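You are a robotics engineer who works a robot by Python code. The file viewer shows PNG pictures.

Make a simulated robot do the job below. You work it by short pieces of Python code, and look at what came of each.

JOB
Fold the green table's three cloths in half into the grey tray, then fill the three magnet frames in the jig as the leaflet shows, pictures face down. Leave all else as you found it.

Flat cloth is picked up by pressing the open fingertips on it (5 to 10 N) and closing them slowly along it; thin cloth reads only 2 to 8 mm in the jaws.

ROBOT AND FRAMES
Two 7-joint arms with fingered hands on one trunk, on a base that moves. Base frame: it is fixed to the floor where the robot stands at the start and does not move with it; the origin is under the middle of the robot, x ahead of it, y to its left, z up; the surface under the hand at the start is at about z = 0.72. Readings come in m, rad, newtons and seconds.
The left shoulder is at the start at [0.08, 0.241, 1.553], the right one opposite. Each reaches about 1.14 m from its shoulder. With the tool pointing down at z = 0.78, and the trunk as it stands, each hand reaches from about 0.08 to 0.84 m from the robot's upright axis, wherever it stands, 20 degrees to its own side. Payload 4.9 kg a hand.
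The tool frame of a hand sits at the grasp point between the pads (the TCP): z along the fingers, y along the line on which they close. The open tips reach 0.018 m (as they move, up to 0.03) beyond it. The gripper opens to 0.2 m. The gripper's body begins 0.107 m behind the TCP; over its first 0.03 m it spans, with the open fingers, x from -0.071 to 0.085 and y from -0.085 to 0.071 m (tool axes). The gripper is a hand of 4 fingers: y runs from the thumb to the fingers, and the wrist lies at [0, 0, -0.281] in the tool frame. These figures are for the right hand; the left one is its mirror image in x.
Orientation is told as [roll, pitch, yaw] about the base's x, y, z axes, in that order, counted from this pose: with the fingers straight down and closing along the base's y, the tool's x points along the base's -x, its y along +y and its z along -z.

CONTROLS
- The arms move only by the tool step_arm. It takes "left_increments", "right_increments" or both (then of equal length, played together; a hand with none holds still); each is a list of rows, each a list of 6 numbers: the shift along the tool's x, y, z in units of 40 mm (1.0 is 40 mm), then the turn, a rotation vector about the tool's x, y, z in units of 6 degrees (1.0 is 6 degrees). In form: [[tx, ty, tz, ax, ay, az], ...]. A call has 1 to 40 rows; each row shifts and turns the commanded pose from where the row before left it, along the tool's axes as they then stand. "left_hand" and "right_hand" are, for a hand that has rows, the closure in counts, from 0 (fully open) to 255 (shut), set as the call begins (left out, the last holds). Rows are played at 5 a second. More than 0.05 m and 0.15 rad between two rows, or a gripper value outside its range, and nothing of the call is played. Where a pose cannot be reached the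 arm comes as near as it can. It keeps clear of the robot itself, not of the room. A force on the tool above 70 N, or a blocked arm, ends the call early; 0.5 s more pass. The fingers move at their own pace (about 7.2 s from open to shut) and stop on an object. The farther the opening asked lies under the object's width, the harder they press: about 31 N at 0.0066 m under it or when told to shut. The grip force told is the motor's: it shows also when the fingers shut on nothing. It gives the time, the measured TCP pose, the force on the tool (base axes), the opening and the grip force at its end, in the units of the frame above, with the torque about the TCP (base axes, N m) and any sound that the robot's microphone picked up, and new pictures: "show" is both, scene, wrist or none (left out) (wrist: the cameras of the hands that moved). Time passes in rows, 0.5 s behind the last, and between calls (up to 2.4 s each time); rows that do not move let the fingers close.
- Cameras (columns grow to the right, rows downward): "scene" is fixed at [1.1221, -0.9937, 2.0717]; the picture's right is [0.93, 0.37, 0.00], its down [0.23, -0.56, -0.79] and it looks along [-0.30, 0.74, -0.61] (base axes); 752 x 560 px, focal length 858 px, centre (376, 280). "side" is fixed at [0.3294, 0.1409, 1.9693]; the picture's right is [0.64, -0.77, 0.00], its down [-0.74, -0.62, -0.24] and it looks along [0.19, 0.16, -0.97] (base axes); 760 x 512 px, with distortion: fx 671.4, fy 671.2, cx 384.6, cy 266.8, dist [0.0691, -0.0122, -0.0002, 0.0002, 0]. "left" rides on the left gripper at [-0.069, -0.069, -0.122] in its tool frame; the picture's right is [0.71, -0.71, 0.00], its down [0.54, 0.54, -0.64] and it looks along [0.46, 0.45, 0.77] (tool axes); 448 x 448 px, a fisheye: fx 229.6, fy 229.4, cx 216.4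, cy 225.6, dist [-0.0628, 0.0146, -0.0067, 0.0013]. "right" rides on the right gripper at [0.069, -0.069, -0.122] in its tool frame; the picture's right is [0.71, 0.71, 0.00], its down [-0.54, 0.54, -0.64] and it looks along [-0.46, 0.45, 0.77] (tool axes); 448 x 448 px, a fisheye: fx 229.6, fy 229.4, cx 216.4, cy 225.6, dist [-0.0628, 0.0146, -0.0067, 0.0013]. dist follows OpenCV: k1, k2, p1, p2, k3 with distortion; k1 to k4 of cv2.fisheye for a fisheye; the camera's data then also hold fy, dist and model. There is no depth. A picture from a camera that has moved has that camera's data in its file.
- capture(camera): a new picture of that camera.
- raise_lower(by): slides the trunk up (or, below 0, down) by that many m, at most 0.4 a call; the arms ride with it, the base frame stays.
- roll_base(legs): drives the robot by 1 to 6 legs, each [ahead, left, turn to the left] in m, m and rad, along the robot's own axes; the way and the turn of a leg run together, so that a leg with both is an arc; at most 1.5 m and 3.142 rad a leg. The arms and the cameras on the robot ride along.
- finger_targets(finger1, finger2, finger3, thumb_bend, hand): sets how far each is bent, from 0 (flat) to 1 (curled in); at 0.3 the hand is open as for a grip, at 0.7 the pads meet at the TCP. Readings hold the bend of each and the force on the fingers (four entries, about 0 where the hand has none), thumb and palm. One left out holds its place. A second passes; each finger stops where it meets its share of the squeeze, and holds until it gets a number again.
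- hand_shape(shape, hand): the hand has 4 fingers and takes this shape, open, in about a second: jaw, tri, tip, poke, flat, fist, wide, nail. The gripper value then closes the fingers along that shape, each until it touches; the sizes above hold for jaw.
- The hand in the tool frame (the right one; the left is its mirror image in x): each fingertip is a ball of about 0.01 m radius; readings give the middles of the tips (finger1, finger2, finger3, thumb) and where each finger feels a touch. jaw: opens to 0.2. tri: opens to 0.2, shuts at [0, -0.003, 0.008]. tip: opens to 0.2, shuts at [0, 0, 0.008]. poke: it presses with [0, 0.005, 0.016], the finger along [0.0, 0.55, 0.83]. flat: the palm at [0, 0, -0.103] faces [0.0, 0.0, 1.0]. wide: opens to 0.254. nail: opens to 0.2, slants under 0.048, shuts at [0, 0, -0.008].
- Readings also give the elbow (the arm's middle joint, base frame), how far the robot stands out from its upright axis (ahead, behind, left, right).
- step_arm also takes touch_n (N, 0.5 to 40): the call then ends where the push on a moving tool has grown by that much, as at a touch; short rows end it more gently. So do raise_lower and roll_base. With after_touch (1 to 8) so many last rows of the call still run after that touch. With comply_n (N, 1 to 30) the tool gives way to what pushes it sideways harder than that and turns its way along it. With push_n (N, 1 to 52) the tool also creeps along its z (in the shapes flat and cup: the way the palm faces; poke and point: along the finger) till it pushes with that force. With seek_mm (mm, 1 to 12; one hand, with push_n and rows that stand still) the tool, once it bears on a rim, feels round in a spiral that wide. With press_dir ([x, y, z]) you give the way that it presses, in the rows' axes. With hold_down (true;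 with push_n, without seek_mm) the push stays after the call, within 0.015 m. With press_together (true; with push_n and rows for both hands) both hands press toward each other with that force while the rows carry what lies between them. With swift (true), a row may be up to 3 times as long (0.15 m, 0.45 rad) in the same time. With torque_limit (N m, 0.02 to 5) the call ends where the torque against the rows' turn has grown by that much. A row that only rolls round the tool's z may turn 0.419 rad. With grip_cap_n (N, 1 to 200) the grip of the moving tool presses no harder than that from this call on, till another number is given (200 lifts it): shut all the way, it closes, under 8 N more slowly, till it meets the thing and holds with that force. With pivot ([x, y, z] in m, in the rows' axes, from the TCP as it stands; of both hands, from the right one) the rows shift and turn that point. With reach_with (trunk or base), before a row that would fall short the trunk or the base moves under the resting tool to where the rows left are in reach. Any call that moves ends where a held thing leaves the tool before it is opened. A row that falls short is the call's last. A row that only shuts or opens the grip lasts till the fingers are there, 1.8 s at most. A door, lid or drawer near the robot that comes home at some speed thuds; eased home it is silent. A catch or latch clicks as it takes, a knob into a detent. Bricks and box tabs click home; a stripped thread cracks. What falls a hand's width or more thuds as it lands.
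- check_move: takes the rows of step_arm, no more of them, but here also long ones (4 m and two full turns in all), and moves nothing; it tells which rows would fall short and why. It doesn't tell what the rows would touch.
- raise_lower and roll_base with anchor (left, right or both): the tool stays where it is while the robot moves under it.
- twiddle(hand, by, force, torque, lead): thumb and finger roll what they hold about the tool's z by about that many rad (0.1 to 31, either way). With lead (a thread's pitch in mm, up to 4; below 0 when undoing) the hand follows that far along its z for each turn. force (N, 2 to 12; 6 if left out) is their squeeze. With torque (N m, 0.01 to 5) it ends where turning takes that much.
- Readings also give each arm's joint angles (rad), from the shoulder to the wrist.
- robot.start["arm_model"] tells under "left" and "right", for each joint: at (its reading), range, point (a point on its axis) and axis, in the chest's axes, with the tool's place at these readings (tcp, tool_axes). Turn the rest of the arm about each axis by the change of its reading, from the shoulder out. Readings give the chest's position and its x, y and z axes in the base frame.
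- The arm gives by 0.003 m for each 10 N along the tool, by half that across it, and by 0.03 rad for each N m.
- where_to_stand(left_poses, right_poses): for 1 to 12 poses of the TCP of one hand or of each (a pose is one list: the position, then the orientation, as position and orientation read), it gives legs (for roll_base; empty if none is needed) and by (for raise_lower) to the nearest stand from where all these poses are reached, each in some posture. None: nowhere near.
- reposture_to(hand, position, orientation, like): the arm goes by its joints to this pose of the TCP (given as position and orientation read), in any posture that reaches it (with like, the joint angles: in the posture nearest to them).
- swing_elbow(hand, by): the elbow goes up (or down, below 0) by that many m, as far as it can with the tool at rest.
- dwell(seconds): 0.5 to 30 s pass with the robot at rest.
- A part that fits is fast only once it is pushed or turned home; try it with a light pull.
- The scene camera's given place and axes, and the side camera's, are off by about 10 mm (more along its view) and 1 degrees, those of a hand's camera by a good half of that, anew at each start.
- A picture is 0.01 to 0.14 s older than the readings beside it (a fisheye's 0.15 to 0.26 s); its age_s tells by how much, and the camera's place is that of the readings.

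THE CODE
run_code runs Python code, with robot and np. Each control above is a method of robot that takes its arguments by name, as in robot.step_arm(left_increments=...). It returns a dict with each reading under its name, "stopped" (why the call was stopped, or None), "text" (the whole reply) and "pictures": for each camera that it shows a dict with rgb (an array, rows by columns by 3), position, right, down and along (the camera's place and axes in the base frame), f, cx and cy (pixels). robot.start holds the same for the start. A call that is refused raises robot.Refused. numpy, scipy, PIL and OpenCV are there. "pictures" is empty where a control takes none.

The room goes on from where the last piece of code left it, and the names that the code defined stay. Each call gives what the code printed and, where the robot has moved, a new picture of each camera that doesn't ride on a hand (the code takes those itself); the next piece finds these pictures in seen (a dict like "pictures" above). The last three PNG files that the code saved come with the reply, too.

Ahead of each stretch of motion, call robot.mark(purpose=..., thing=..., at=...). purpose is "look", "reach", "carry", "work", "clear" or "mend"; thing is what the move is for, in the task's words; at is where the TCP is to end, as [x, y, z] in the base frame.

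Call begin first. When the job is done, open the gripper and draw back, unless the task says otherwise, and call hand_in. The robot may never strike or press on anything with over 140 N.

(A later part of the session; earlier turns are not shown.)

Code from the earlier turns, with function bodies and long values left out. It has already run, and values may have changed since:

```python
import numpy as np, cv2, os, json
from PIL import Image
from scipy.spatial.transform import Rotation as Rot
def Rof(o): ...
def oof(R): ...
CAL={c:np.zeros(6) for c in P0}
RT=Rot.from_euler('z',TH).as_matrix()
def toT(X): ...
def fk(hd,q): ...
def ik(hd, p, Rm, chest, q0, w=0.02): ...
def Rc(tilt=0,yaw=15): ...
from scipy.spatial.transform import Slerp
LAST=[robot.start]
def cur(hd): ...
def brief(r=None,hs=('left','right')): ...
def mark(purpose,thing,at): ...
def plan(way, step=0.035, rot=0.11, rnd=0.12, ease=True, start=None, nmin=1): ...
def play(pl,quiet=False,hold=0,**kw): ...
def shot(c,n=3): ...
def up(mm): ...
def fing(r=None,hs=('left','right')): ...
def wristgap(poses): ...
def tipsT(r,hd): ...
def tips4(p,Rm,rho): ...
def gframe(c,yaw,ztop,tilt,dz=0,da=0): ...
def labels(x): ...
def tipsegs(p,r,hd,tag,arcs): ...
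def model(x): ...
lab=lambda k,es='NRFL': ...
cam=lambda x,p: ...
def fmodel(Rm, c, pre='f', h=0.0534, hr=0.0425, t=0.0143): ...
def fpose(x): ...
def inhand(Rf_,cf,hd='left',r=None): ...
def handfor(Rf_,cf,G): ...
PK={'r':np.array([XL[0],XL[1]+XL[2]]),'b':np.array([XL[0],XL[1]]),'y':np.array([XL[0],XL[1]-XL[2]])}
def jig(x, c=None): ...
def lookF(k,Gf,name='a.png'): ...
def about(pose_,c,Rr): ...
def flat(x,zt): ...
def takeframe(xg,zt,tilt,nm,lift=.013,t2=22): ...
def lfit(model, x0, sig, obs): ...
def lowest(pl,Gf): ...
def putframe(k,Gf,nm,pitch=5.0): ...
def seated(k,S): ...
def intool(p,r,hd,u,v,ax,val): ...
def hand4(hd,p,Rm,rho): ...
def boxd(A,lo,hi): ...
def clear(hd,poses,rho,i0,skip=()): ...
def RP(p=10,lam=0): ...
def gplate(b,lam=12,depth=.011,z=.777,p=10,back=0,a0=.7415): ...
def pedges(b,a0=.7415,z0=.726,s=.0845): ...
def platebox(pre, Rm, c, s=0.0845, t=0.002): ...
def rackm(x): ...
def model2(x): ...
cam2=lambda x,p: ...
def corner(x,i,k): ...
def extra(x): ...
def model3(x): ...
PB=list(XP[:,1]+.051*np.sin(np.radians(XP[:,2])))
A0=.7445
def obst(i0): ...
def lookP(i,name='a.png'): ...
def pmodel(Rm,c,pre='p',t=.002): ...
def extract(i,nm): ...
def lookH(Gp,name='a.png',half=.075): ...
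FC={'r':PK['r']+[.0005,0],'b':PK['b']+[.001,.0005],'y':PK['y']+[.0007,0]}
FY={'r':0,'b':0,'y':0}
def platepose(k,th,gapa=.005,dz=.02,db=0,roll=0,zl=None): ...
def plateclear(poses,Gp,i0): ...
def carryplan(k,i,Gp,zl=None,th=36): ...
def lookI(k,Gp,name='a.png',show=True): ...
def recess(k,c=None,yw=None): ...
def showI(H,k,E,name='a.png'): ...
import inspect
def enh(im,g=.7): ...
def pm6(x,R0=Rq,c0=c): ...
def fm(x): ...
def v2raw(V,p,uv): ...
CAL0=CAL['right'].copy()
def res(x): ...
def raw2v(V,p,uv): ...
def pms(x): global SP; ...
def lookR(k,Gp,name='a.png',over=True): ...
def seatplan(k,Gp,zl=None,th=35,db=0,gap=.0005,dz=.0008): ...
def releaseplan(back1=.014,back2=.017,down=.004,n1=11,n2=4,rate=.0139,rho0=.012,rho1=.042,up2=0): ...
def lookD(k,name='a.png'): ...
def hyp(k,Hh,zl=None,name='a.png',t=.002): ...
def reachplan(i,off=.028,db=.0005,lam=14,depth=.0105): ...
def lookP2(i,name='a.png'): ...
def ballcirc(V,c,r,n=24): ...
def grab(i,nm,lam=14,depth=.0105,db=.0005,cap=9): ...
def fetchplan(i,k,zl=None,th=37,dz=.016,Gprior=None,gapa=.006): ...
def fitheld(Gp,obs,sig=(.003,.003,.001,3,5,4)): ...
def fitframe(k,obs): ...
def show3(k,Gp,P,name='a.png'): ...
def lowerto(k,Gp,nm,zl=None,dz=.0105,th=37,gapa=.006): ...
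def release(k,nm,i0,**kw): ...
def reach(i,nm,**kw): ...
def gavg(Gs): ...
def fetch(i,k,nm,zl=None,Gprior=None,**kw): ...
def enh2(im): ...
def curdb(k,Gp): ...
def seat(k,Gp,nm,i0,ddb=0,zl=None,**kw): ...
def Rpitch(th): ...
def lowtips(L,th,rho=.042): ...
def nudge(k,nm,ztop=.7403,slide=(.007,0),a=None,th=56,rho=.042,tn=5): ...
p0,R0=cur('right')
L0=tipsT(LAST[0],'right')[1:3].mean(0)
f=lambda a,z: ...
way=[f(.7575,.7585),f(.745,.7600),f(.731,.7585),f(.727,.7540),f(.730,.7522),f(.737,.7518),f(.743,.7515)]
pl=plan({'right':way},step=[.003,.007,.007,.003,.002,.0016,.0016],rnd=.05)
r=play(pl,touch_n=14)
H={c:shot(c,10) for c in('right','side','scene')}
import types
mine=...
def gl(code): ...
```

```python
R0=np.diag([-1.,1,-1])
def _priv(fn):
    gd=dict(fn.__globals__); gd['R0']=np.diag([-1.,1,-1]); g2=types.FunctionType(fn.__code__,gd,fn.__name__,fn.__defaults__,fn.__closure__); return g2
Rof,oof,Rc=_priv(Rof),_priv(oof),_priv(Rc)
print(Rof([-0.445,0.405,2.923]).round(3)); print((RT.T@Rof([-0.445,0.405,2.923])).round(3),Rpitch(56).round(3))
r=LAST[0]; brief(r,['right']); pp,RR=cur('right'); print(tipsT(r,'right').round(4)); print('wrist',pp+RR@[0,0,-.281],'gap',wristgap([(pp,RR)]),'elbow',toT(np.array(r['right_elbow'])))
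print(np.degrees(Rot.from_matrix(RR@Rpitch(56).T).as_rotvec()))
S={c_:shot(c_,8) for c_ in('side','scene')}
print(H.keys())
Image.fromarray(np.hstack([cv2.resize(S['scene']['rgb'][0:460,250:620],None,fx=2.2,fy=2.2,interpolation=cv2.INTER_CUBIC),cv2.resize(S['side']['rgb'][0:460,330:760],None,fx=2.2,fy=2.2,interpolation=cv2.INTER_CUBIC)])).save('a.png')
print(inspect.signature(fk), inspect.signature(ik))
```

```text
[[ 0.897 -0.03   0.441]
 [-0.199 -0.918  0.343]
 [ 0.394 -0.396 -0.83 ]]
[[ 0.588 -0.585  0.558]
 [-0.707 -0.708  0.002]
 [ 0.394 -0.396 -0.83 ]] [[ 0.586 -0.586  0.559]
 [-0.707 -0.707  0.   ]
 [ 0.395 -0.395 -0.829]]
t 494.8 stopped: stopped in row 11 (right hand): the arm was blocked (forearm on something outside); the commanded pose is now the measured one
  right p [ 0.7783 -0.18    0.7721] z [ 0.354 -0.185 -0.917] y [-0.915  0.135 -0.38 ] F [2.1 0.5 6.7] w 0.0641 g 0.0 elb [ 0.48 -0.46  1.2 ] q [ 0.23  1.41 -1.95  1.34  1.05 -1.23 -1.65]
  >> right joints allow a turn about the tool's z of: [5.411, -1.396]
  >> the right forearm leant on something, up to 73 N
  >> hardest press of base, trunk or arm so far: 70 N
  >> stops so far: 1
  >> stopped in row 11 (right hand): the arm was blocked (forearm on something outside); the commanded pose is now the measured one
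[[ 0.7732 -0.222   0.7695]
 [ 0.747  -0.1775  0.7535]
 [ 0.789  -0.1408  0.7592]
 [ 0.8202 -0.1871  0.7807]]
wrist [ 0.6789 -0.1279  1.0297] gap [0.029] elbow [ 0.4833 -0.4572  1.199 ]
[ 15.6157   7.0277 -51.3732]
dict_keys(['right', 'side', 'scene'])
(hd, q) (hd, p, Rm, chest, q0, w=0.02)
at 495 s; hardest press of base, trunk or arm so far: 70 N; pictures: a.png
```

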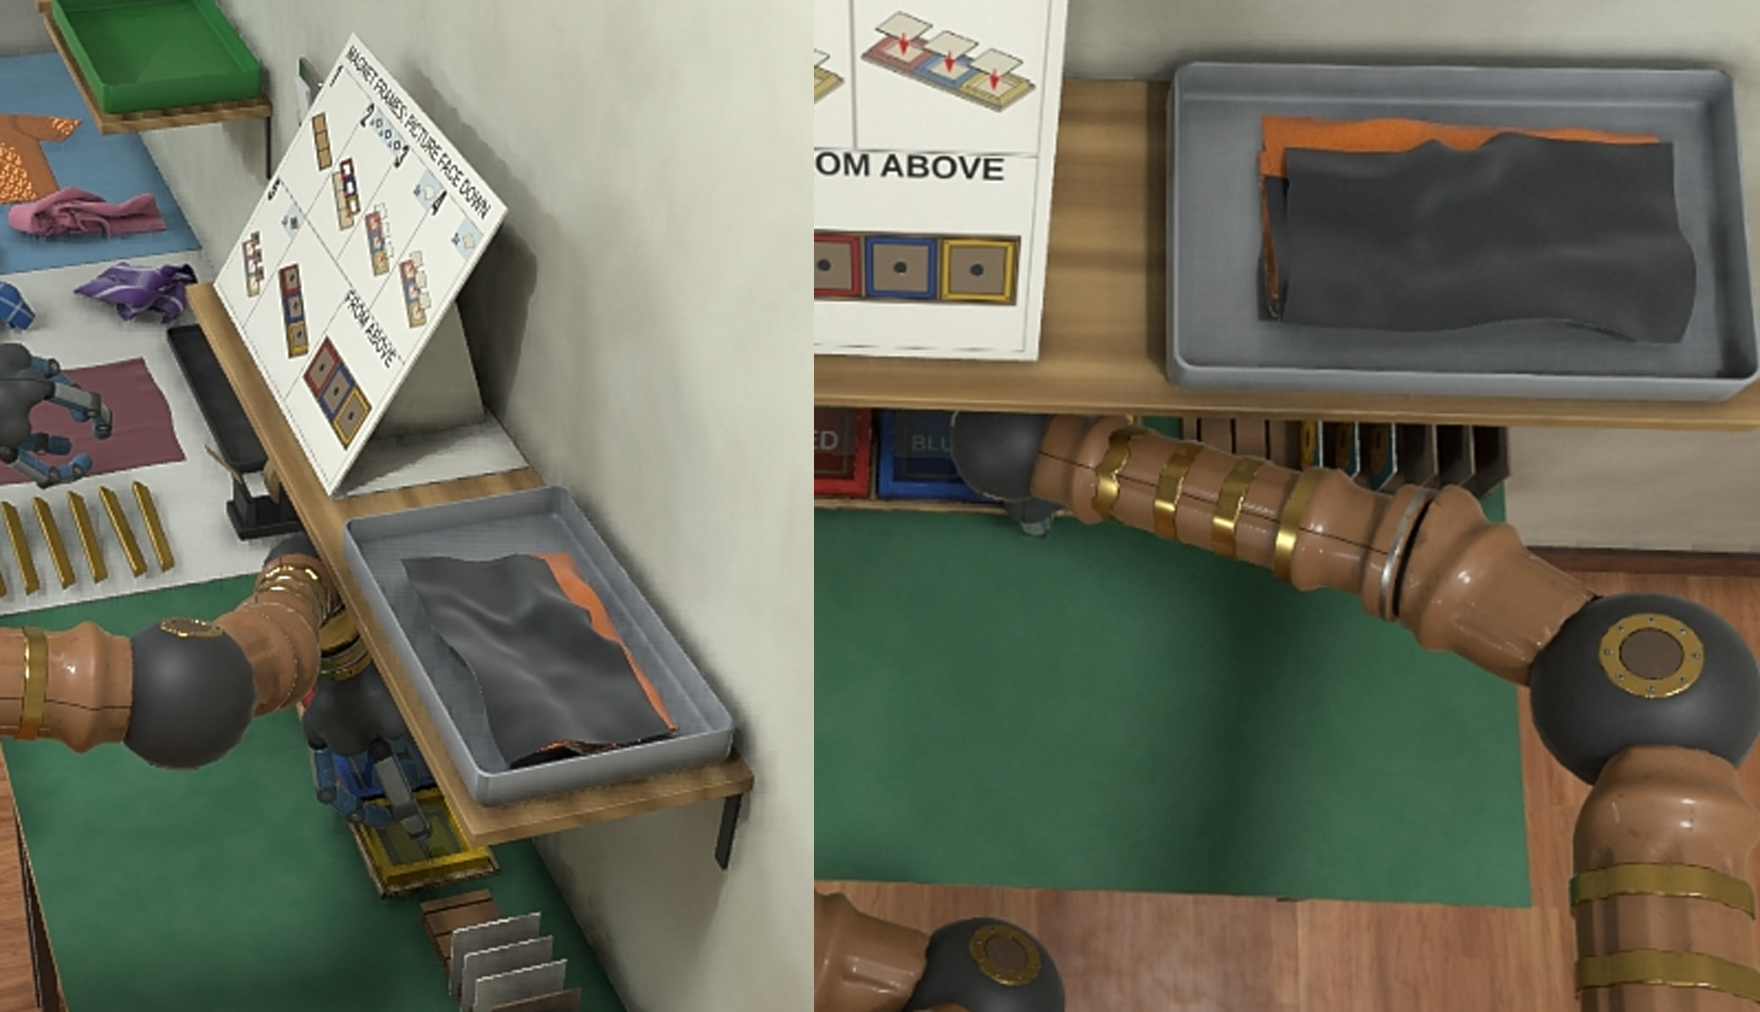

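```python
def foregap(poses,elb=None):
    elb=toT(np.array(LAST[0]['right_elbow'])) if elb is None else elb; o_=[]
    for p_,R_ in poses:
        W_=p_+R_@[0,0,-.281]; X_=W_+np.linspace(0,1,30)[:,None]*(elb-W_)
        o_.append((np.hypot(np.maximum(0,.674-X_[:,0]),np.maximum(0,np.maximum(1.106-X_[:,2],X_[:,2]-1.151)))-.047).min())
    return np.round(o_,3)
def sane(pl):
    # independent check: the robot's own prediction of the last fingertips against my plan
    c_=robot.check_move(right_increments=pl['right'][0]); assert 'every row is in reach' in c_['text'],c_['text']
    T1=toT(np.array(eval(c_['text'].split('(base frame):')[1].split('\n')[0]))); p_,R_=pl['right'][1][-1]
    T2=np.array(LAST[0]['right_fingertips'])@R_.T+p_; e_=np.abs(T1-T2).max(); assert e_<.006,e_
    return round(float(e_),4)
def _go():
    pp,RR=cur('right'); tg=lowtips([.724,FC['y'][1],.763],52); sl=Slerp([0,1],Rot.from_matrix([RR,tg[1]]))
    way=[(pp+[-.005,0,.008],sl(.15).as_matrix()),(pp*.5+tg[0]*.5+[0,0,.013],sl(.6).as_matrix()),tg]
    pl=plan({'right':way},step=[.004,.008,.008],rot=.09); P_=pl['right'][1]
    print(len(P_),foregap([(pp,RR)]+P_),[round(float(tips4(p_,R_,.042)[:,2].min()),4) for p_,R_ in P_],clear('right',P_[3:],.042,3),sane(pl)); return pl
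pl=_go()
```

```text
13 [0.007 0.009 0.012 0.017 0.022 0.029 0.037 0.044 0.052 0.061 0.07  0.079 0.085 0.088] [0.7499, 0.7524, 0.7551, 0.7576, 0.7598, 0.7622, 0.7645, 0.7658, 0.7658, 0.7649, 0.764, 0.7633, 0.763] {'table': 0.0261, 'jig': 0.0161, 'frames': 0.0059} 0.0016
at 495 s; hardest press of base, trunk or arm so far: 70 N; pictures: scene, side
```

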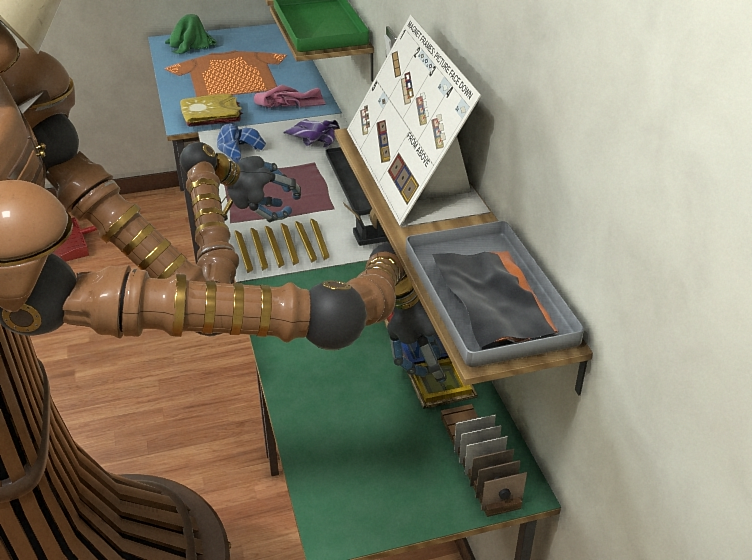

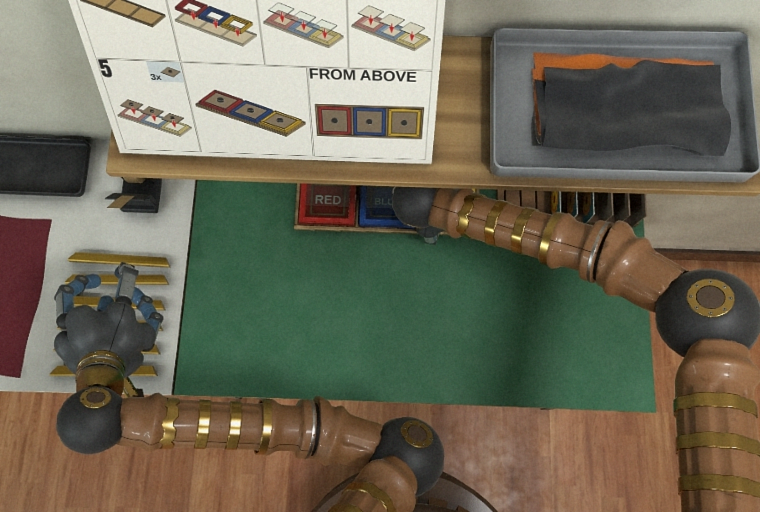

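```python
def _go():
    pp,RR=cur('right'); tg=lowtips([.722,FC['y'][1],.763],52); sl=Slerp([0,1],Rot.from_matrix([RR,tg[1]])); Ra=sl(.25).as_matrix()
    way=[(np.array([.748,-.179,.7595])-Ra@[0,.042,.008],Ra),(pp*.5+tg[0]*.5+[0,0,.014],sl(.62).as_matrix()),tg]
    pl=plan({'right':way},step=[.004,.008,.008],rot=.08,rnd=.06); P_=pl['right'][1]; fg=foregap([(pp,RR)]+P_)
    print(len(P_),fg,[tips4(p_,R_,.042)[1].round(4).tolist() for p_,R_ in P_[:6]],clear('right',P_[4:],.042,3),sane(pl)); assert (np.diff(fg)>0).all(); return pl
pl=_go()
mark('mend','third pane resting on the yellow frame\'s shoulder',pl['right'][1][-1][0]); r=play(pl); fing(hs=['right'])
H={c_:shot(c_,10) for c_ in('right','side','scene')}; vs=hyp('y',H)
```

```text
15 [0.007 0.008 0.01  0.012 0.014 0.019 0.026 0.034 0.041 0.049 0.058 0.066 0.074 0.081 0.087 0.09 ] [[0.7431, -0.1761, 0.7499], [0.7441, -0.1768, 0.7522], [0.7455, -0.1777, 0.7549], [0.747, -0.1785, 0.7577], [0.7462, -0.1814, 0.7601], [0.7426, -0.187, 0.7618]] {'table': 0.0286, 'jig': 0.0186, 'frames': 0.0084, 'shelf': 0.0287} 0.0015
t 498.1 stopped: None
  right p [ 0.7397 -0.1954  0.7878] z [ 0.614 -0.001 -0.789] y [-0.559 -0.707 -0.434] F [-0.4  1.1  0.3] w 0.0644 g 0.1 elb [ 0.48 -0.52  1.26] q [ 0.35  1.57 -2.22  1.75  0.63 -1.01 -2.02]
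  >> right joints allow a turn about the tool's z of: [6.283, -1.222]
  >> hardest press of base, trunk or arm so far: 70 N
  >> stops so far: 1
   right ff [0.0, 0.0, 0.0, 0.0, 0.1, 0.0] tips [[0.0416, -0.0001, 0.0084], [-0.0001, 0.0418, 0.0081], [-0.0418, 0.0004, 0.0084], [-0.0002, -0.0426, 0.0083]]
at 498 s; hardest press of base, trunk or arm so far: 70 N; pictures: scene, side, a.png
```

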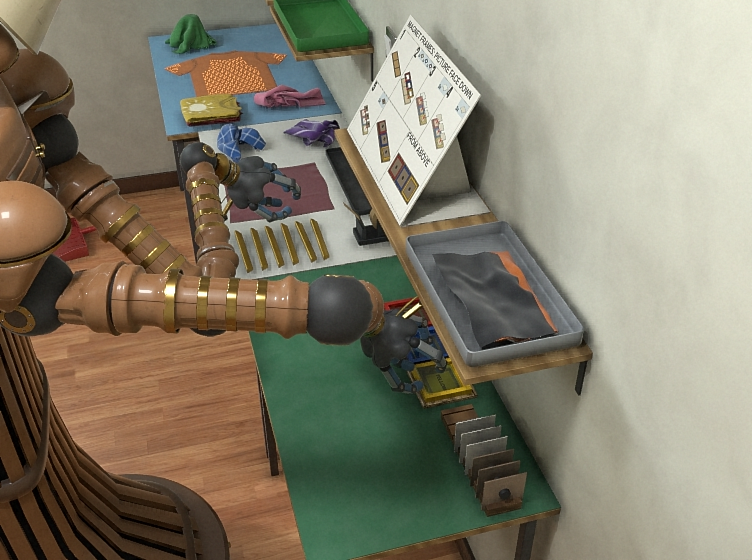

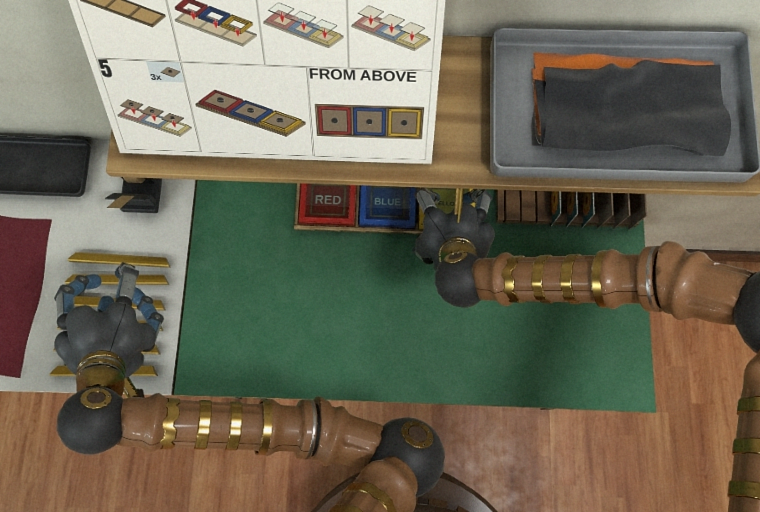

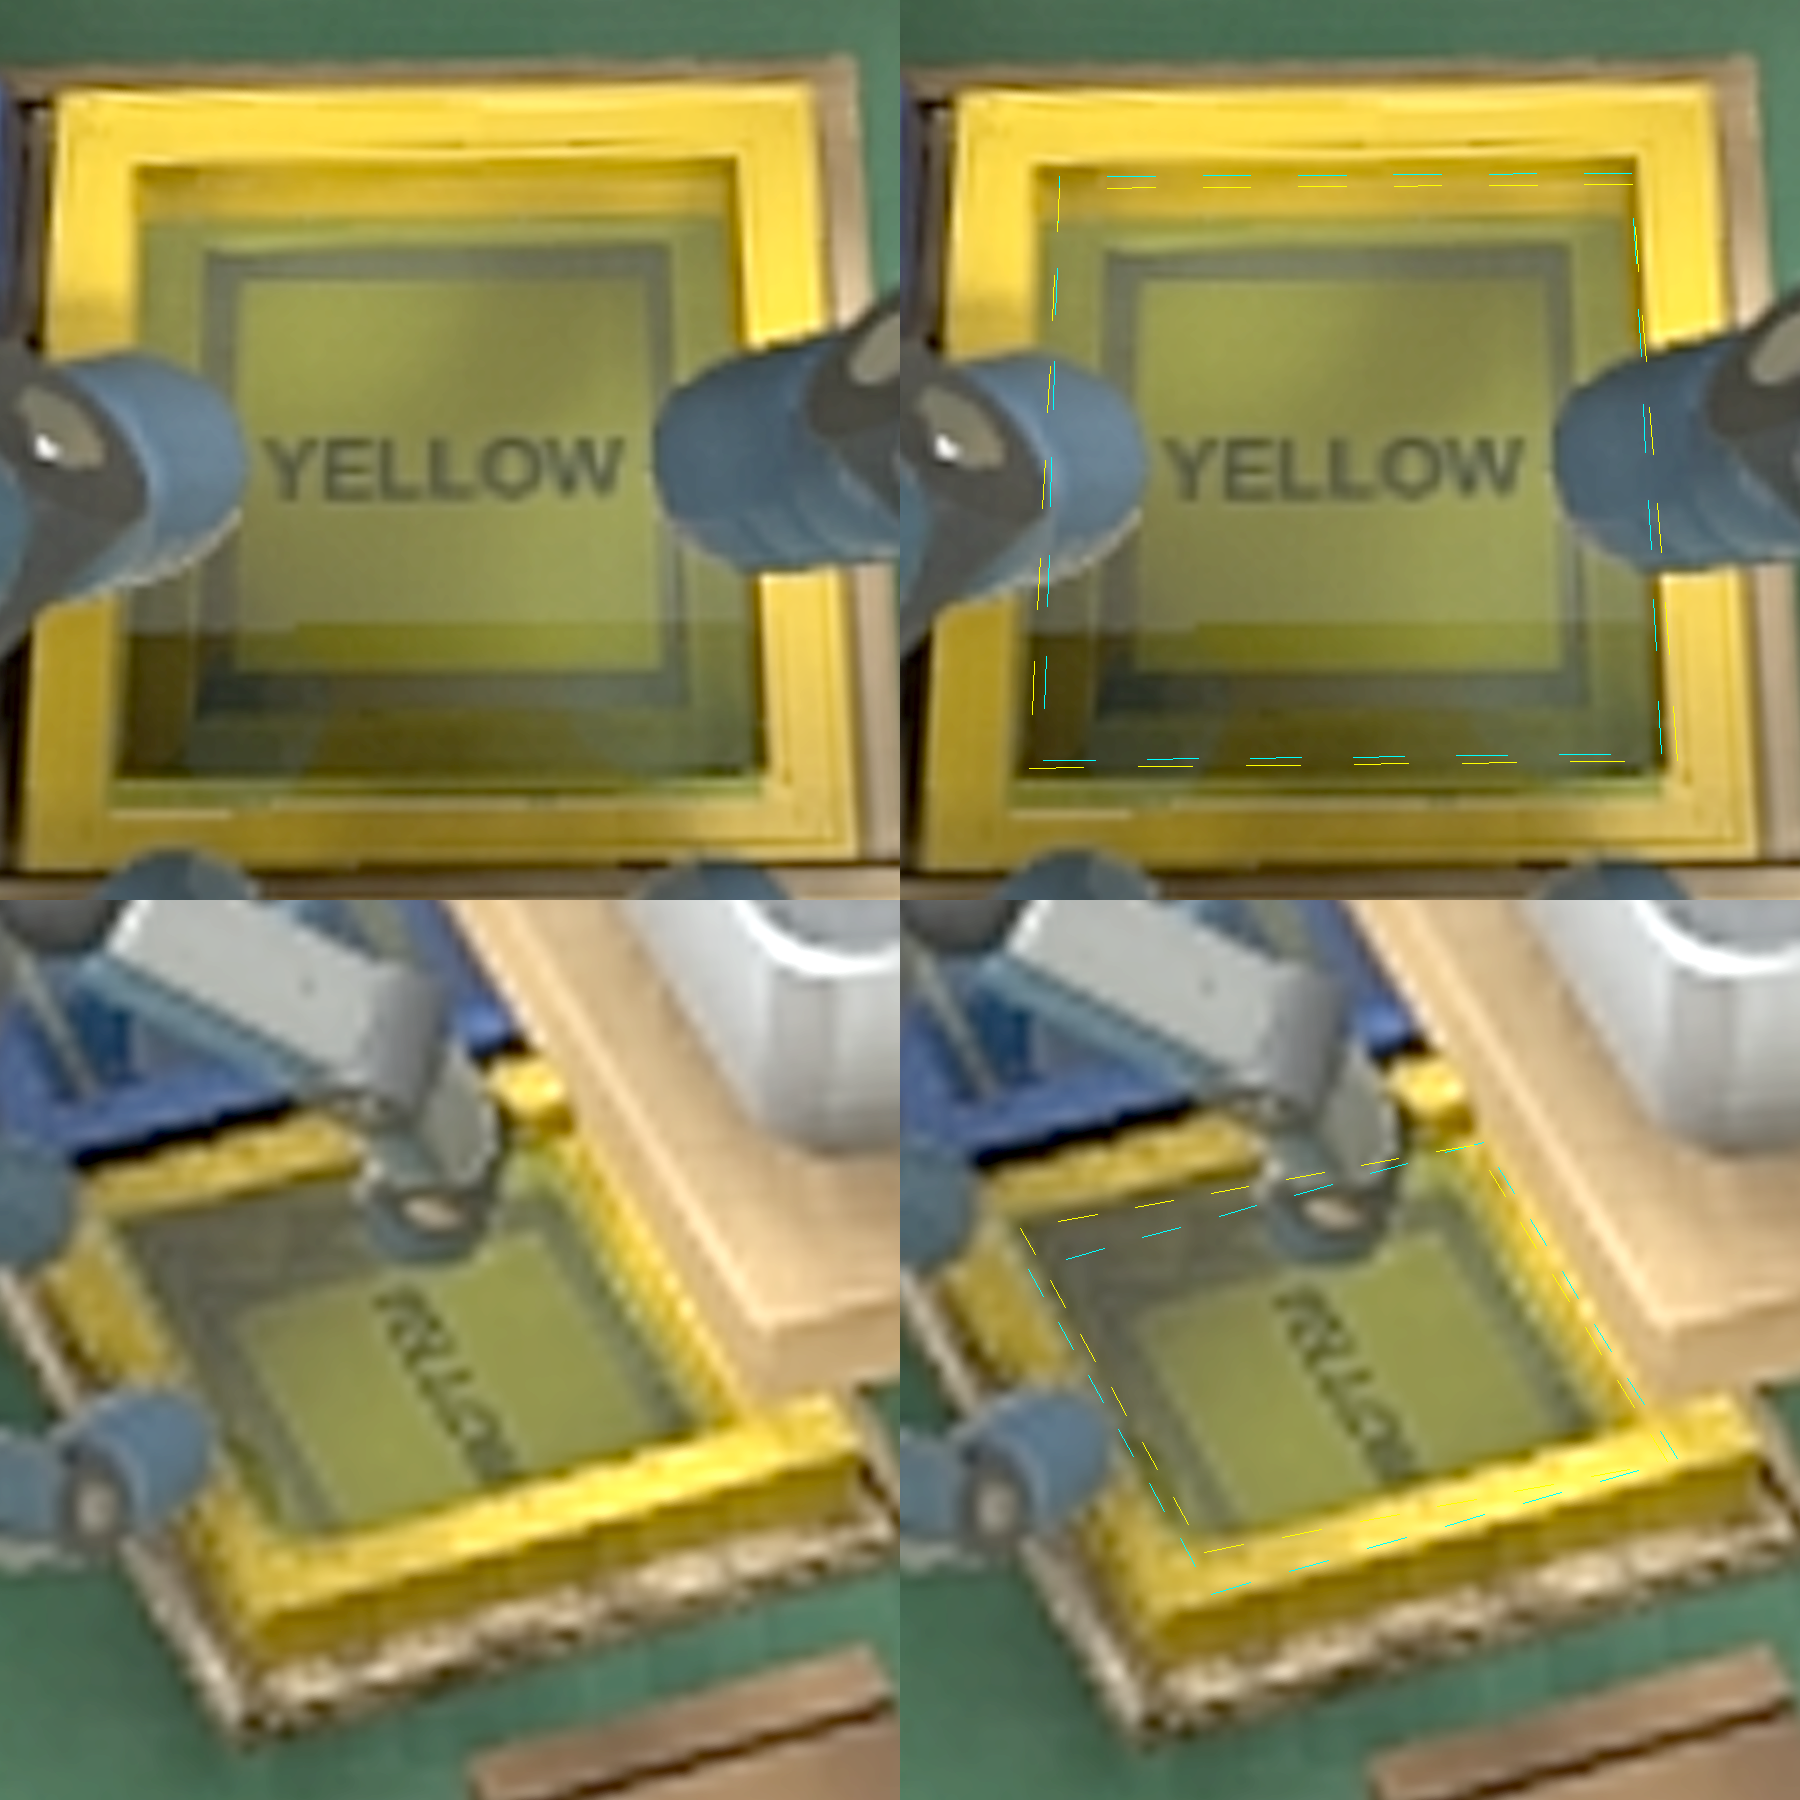

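```python
def edgepush(k,nm,a_edge,b_,z_=.7518,a_end=None,th=52):
    a_end=a_end or PK[k][0]+.002-.0425-.002
    way=[lowtips([a_edge-.015,b_,z_+.003],th),lowtips([a_edge-.011,b_,z_],th),lowtips([a_end,b_,z_-.0004],th)]
    pl=plan({'right':way},step=[.004,.002,.0017],rnd=.05); P_=pl['right'][1]; print(len(P_),foregap(P_).min(),clear('right',P_,.042,9),sane(pl))
    mark('mend',nm,way[-1][0]); r=play(pl,touch_n=15); fing(hs=['right']); print(r['right_touch'], tipsT(r,'right')[1:3].round(4)); return r
print(PK)
r=edgepush('y','third pane resting on the yellow frame\'s shoulder',.7376,-.1935)
H={c_:shot(c_,10) for c_ in('right','side','scene')}; vs=hyp('y',H)
```

```text
{'r': array([0.7845, 0.0382]), 'b': array([ 0.7845, -0.0783]), 'y': array([ 0.7845, -0.1947])}
16 0.075 {'table': 0.0199, 'jig': 0.0099, 'frames': -0.0003} 0.0017
t 501.6 stopped: None
  right p [ 0.7604 -0.1935  0.7762] z [ 0.612 -0.001 -0.791] y [-0.562 -0.705 -0.433] F [-2.8  2.1  0.7] w 0.065 g 0.1 elb [ 0.48 -0.51  1.25] q [ 0.33  1.55 -2.22  1.67  0.64 -0.97 -2.05]
  >> right joints allow a turn about the tool's z of: [6.283, -1.222]
  >> hardest press of base, trunk or arm so far: 70 N
  >> stops so far: 1
   right ff [0.0, 0.1, 0.5, 0.0, 0.0, 0.1] tips [[0.0416, -0.0001, 0.0084], [-0.0001, 0.0418, 0.0081], [-0.0415, -0.0002, 0.0085], [-0.0002, -0.0426, 0.0083]]
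[None, None, [-0.0443, 0.0064, 0.0174], None] [[ 0.7419 -0.2229  0.7516]
 [ 0.7426 -0.1639  0.7516]]
at 502 s; hardest press of base, trunk or arm so far: 70 N; pictures: scene, side, a.png
```

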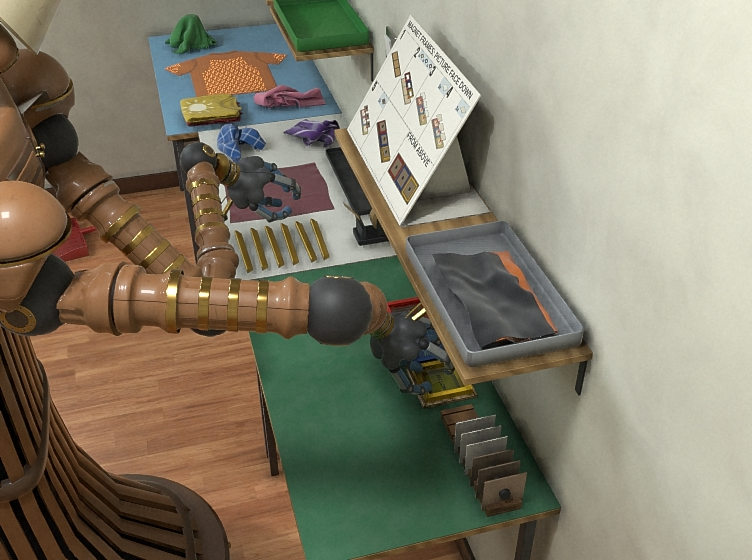

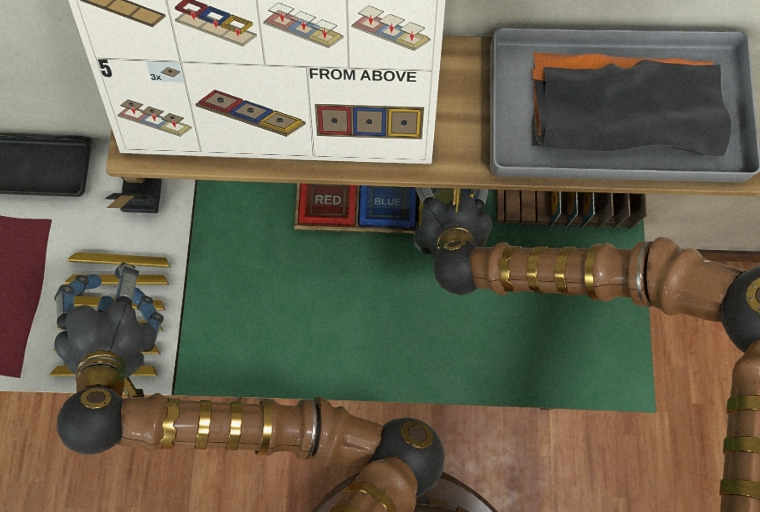

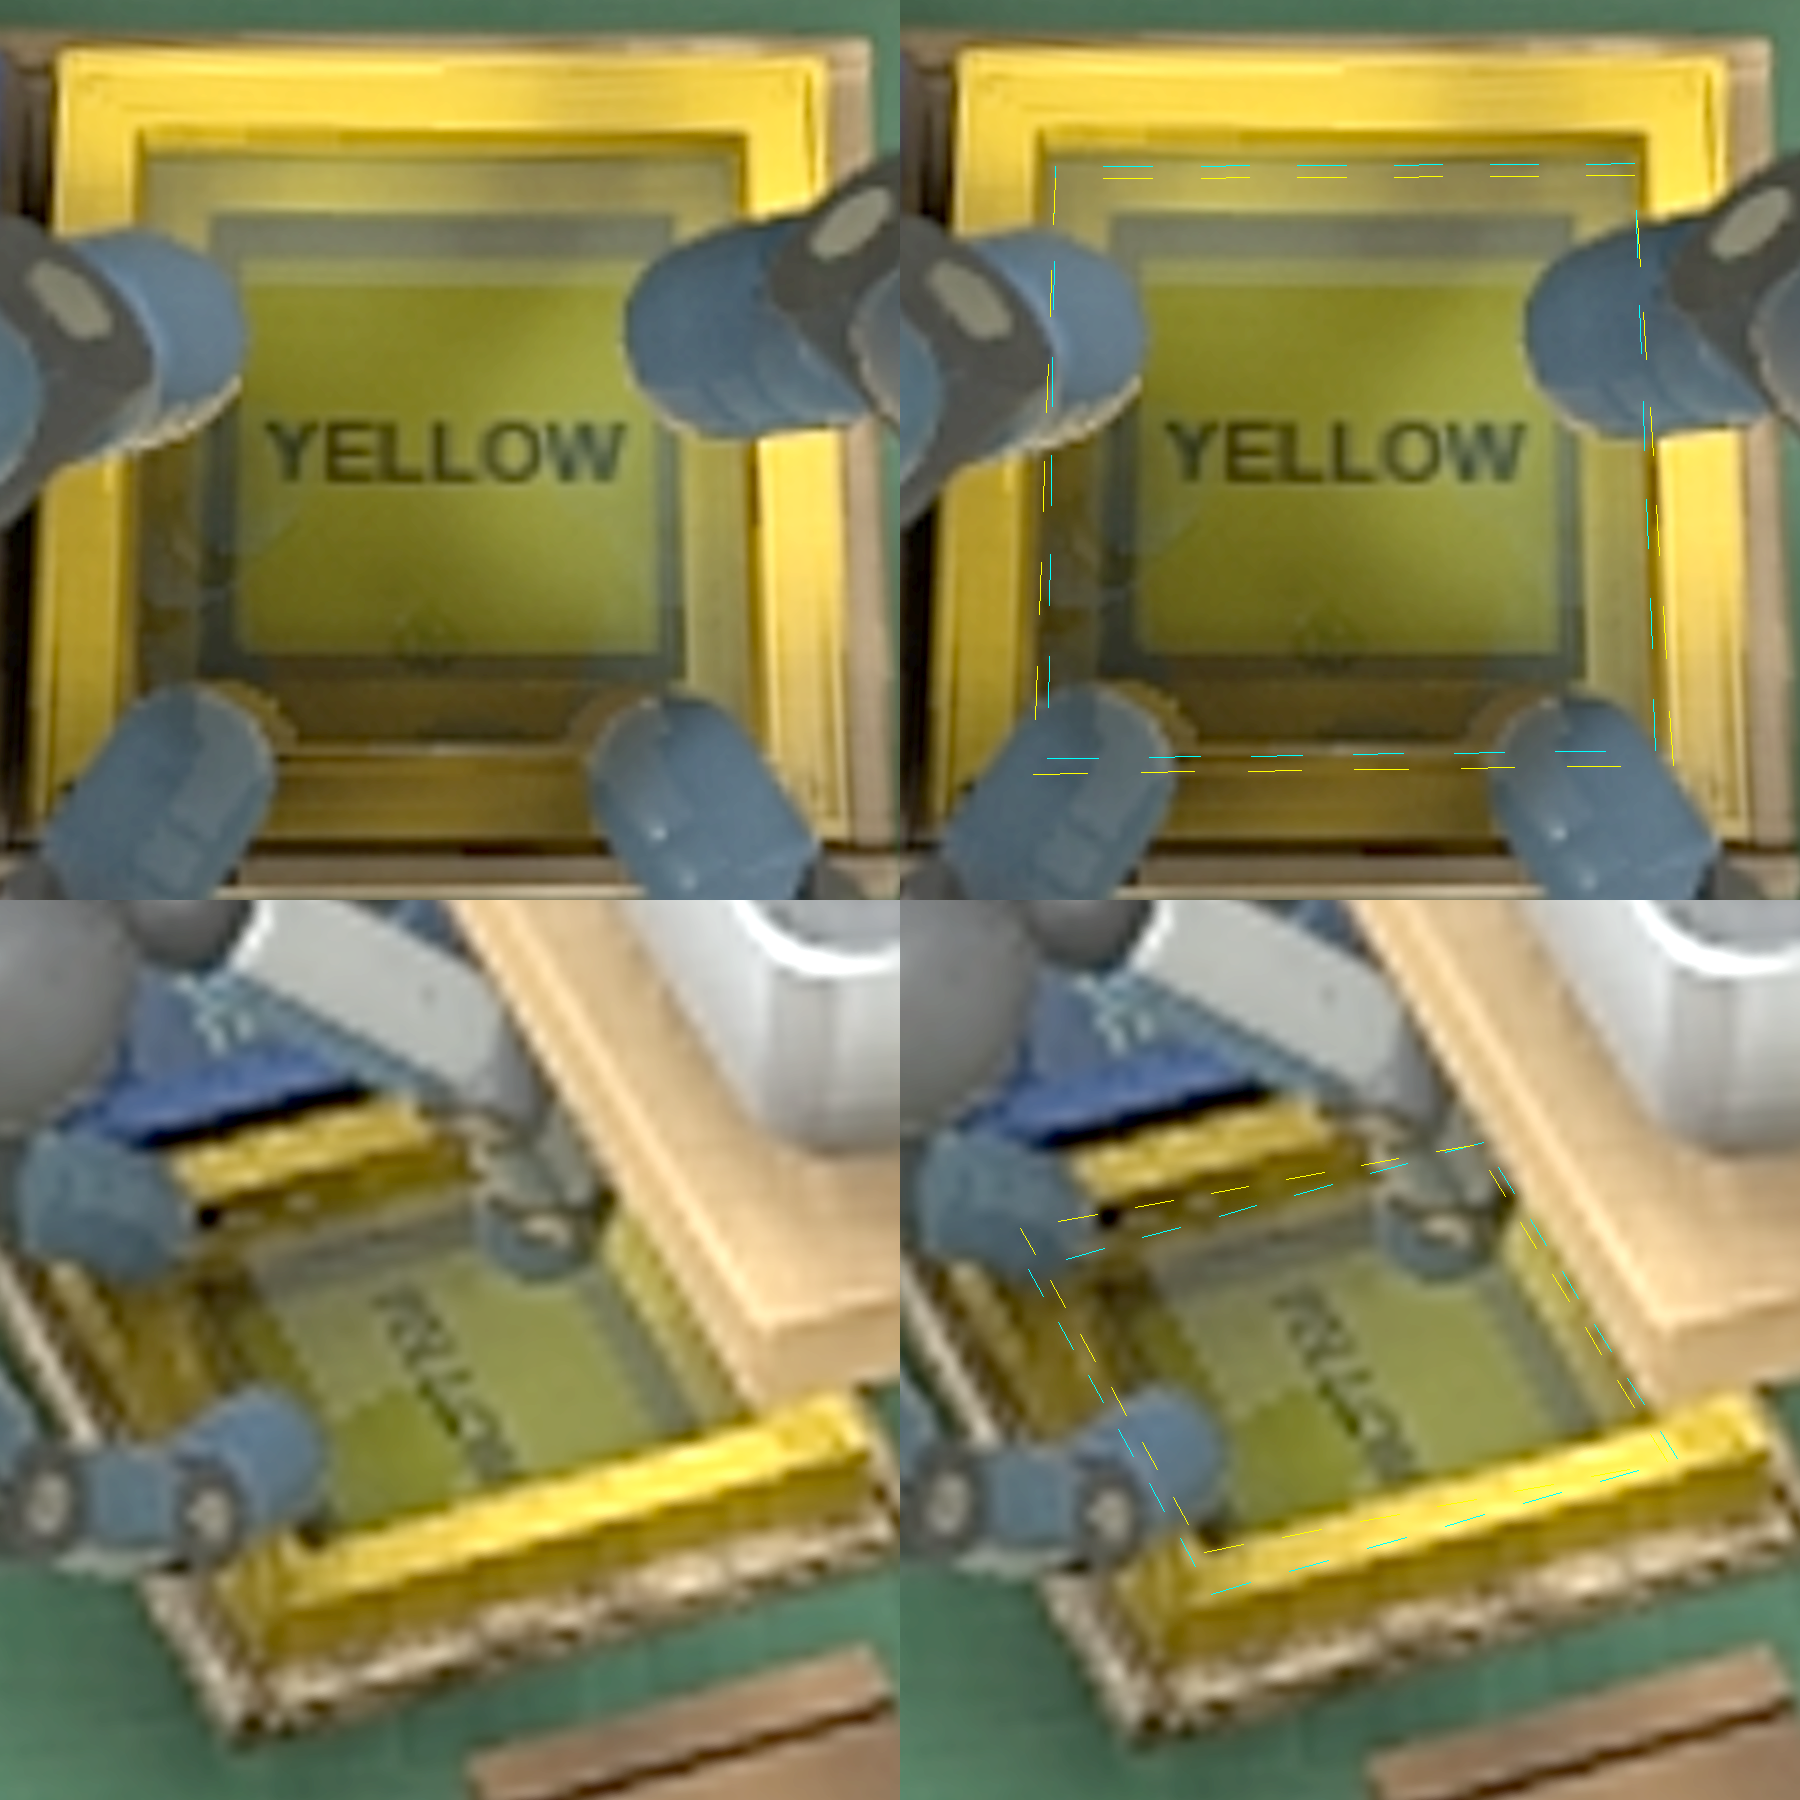

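```python
FC['y']=np.array([.7862,-.1945]); FY['y']=.2
def reachplan(i,off=.028,db=.0005,lam=14,depth=.0105,lift=0):
    p0_,R0_=cur('right'); g=gplate(PB[i]+db,lam=lam,depth=depth,a0=A0); pre=(g[0]+[-off,0,.002],g[1])
    sl=Slerp([0,1],Rot.from_matrix([R0_,g[1]])); L_=pre[0][1]-p0_[1]
    way=[(np.array([.728,p0_[1]+L_*.3,.803]),sl(.35).as_matrix()),(np.array([.708,p0_[1]+L_*.8,.792]),sl(.88).as_matrix()),pre]; st_=[.032]*3
    if lift: way=[(p0_+[-.004,0,lift],sl(.03).as_matrix())]+way; st_=[.007]+st_
    return plan({'right':way},step=st_,rot=.12,rnd=.15 if not lift else .1),g
def reach(i,nm,**kw):
    pl,g=reachplan(i,**kw); n=len(pl['right'][0]); rho=np.maximum(.0206,.042-.0139*.2*np.arange(n)); P_=pl['right'][1]; s0=2 if kw.get('lift') else 0
    cl=clear('right',P_[s0:],rho[s0:],i); print(n,cl,foregap(P_).min(),sane(pl)); assert min(cl.values())>.004 and foregap(P_).min()>.03
    mark('reach',nm,g[0]); r=play(pl,right_hand=228); CAL['right']=CAL0; return lookP2(i)
H,V,V2=reach(3,'first picture',lift=.013)
```

```text
19 {'table': 0.0113, 'jig': 0.0231, 'frames': 0.0129, 'rack': 0.022, 'p3': 0.0069, 'p4': 0.013} 0.075 0.0018
t 506.6 stopped: None
  right p [ 0.7214 -0.3892  0.7793] z [ 0.958 -0.232 -0.169] y [ 0.05   0.715 -0.698] F [-1.1  1.6 -1.4] w 0.0209 g 0.1 elb [ 0.23 -0.64  0.96] q [ 1.07  0.81 -2.13  1.76 -0.79 -1.24 -0.57]
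  >> right joints allow a turn about the tool's z of: [4.014, -3.142]
  >> hardest press of base, trunk or arm so far: 70 N
  >> stops so far: 1
at 507 s; hardest press of base, trunk or arm so far: 70 N; pictures: scene, side, a.png
```

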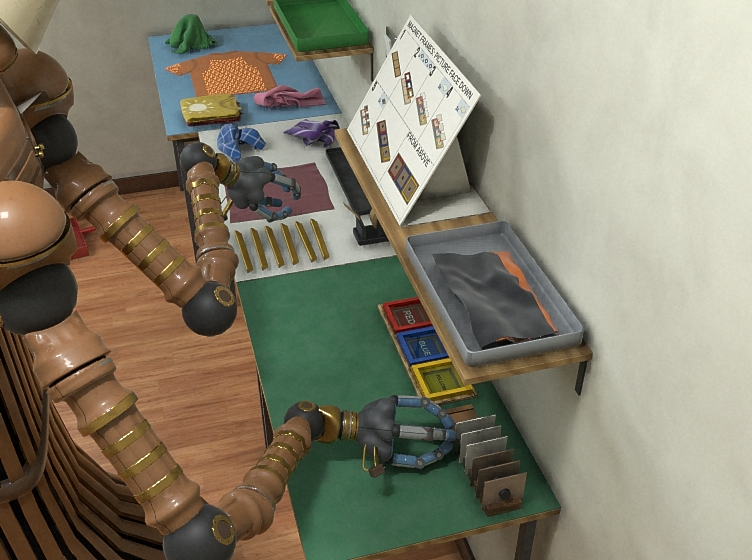

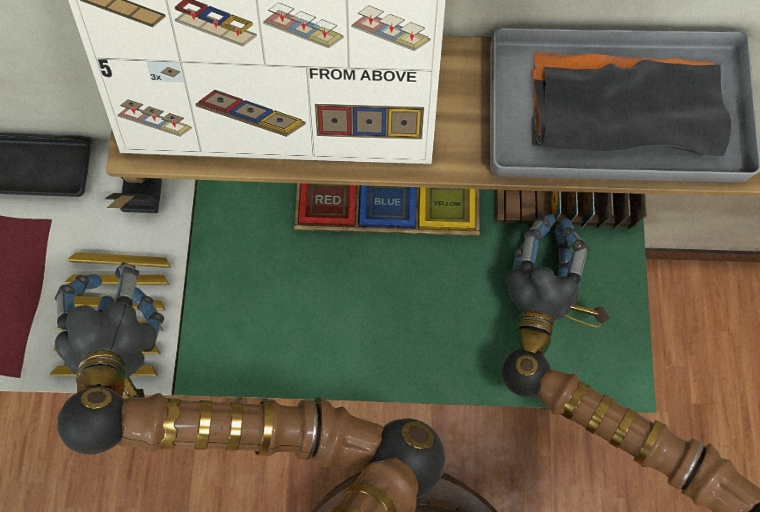

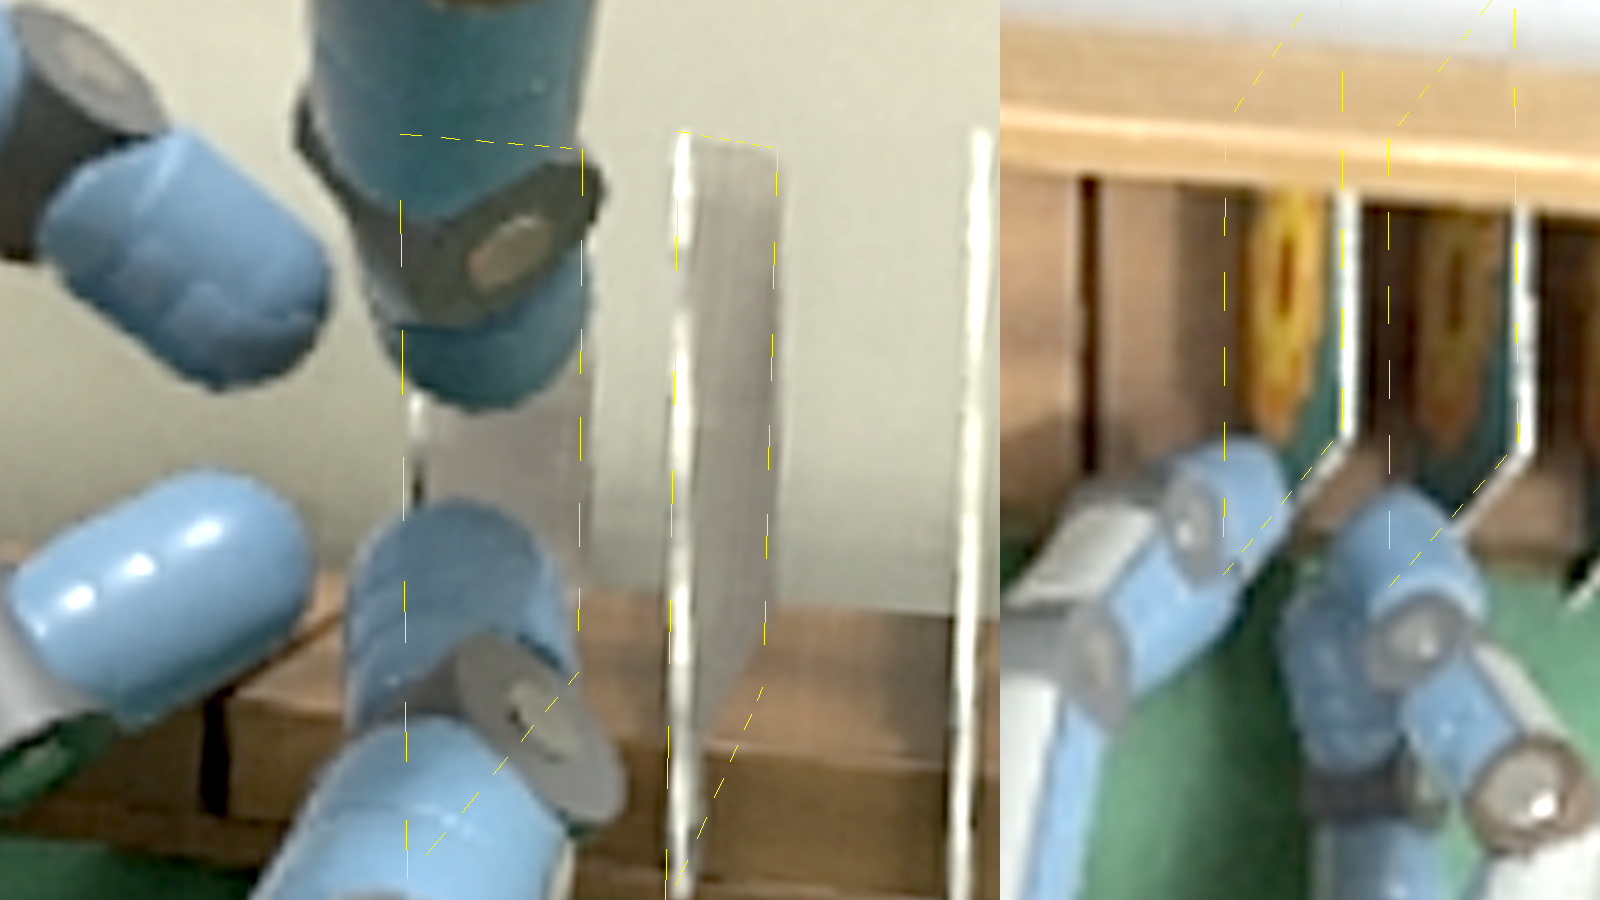

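```python
def cmdoff(n=12):
    # commanded minus measured TCP (table frame), from check_move's fingertip prediction with dither
    p_,R_=cur('right'); tp=np.array(LAST[0]['right_fingertips']); D=[]; rs=np.random.RandomState(0)
    for _ in range(n):
        d_=rs.uniform(-.05,.05,3); c_=robot.check_move(right_increments=[[*map(float,d_),0,0,0]])
        T1=toT(np.array(eval(c_['text'].split('(base frame):')[1].split('\n')[0]))); D.append((T1-((tp+d_*.04)@R_.T+p_)).mean(0))
    return np.mean(D,0)
print(cmdoff().round(4))
```

```text
[-0.     -0.0002  0.0002]
at 507 s; hardest press of base, trunk or arm so far: 70 N; pictures: scene, side
```

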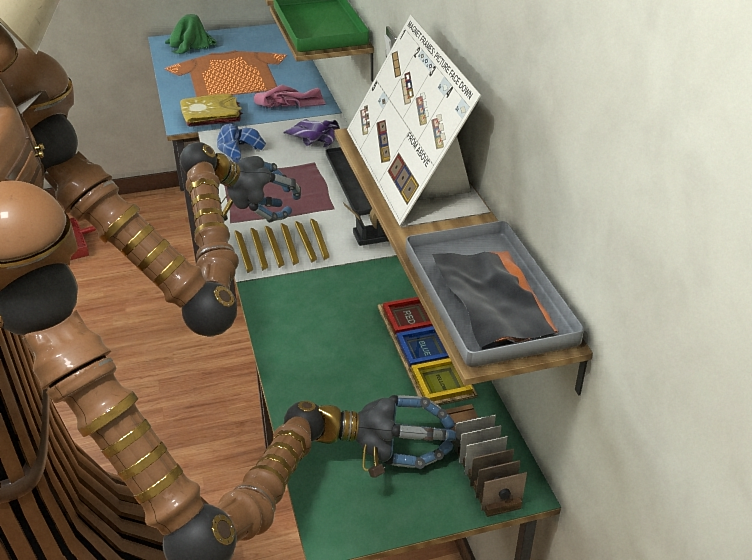

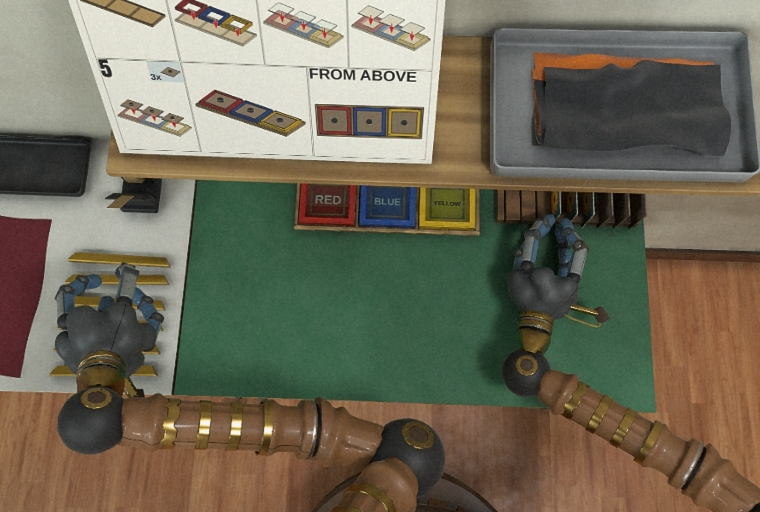

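```python
PB[3]=-.393; PB[4]=-.4222; r=grab(3,'first picture',db=0,cap=8)
```

```text
{'table': 0.0094, 'rack': 0.0105, 'p3': 0.0016, 'p4': 0.0012, 'p5': 0.0272}
t 508.1 stopped: None
  right p [ 0.7467 -0.3909  0.7784] z [ 0.955 -0.242 -0.17 ] y [ 0.057  0.714 -0.698] F [-0.5  0.3 -1.4] w 0.0209 g 0.0 elb [ 0.24 -0.64  0.96] q [ 1.02  0.81 -2.07  1.7  -0.77 -1.21 -0.57]
  >> right joints allow a turn about the tool's z of: [4.189, -3.142]
  >> hardest press of base, trunk or arm so far: 70 N
  >> stops so far: 1
t 509.9 stopped: None
  right p [ 0.7474 -0.3913  0.7783] z [ 0.955 -0.242 -0.17 ] y [ 0.057  0.714 -0.698] F [ 0.  -1.9 -0.5] w 0.005 g 7.9 elb [ 0.24 -0.64  0.96] q [ 1.02  0.81 -2.07  1.7  -0.77 -1.21 -0.57]
  >> right joints allow a turn about the tool's z of: [4.189, -3.142]
  >> hardest press of base, trunk or arm so far: 70 N
  >> stops so far: 1
   right ff [7.9, 8.5, 0.1, 0.0, 8.0, 0.0] tips [[0.0119, -0.0011, 0.0084], [0.0004, 0.0104, 0.0085], [-0.0116, -0.0004, 0.0071], [0.0004, -0.0125, 0.0074]]
[[ 0.7519 -0.4019  0.7694]
 [ 0.756  -0.3862  0.7693]
 [ 0.7576 -0.3857  0.7854]
 [ 0.7537 -0.4023  0.7855]]
at 510 s; hardest press of base, trunk or arm so far: 70 N; pictures: scene, side
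```

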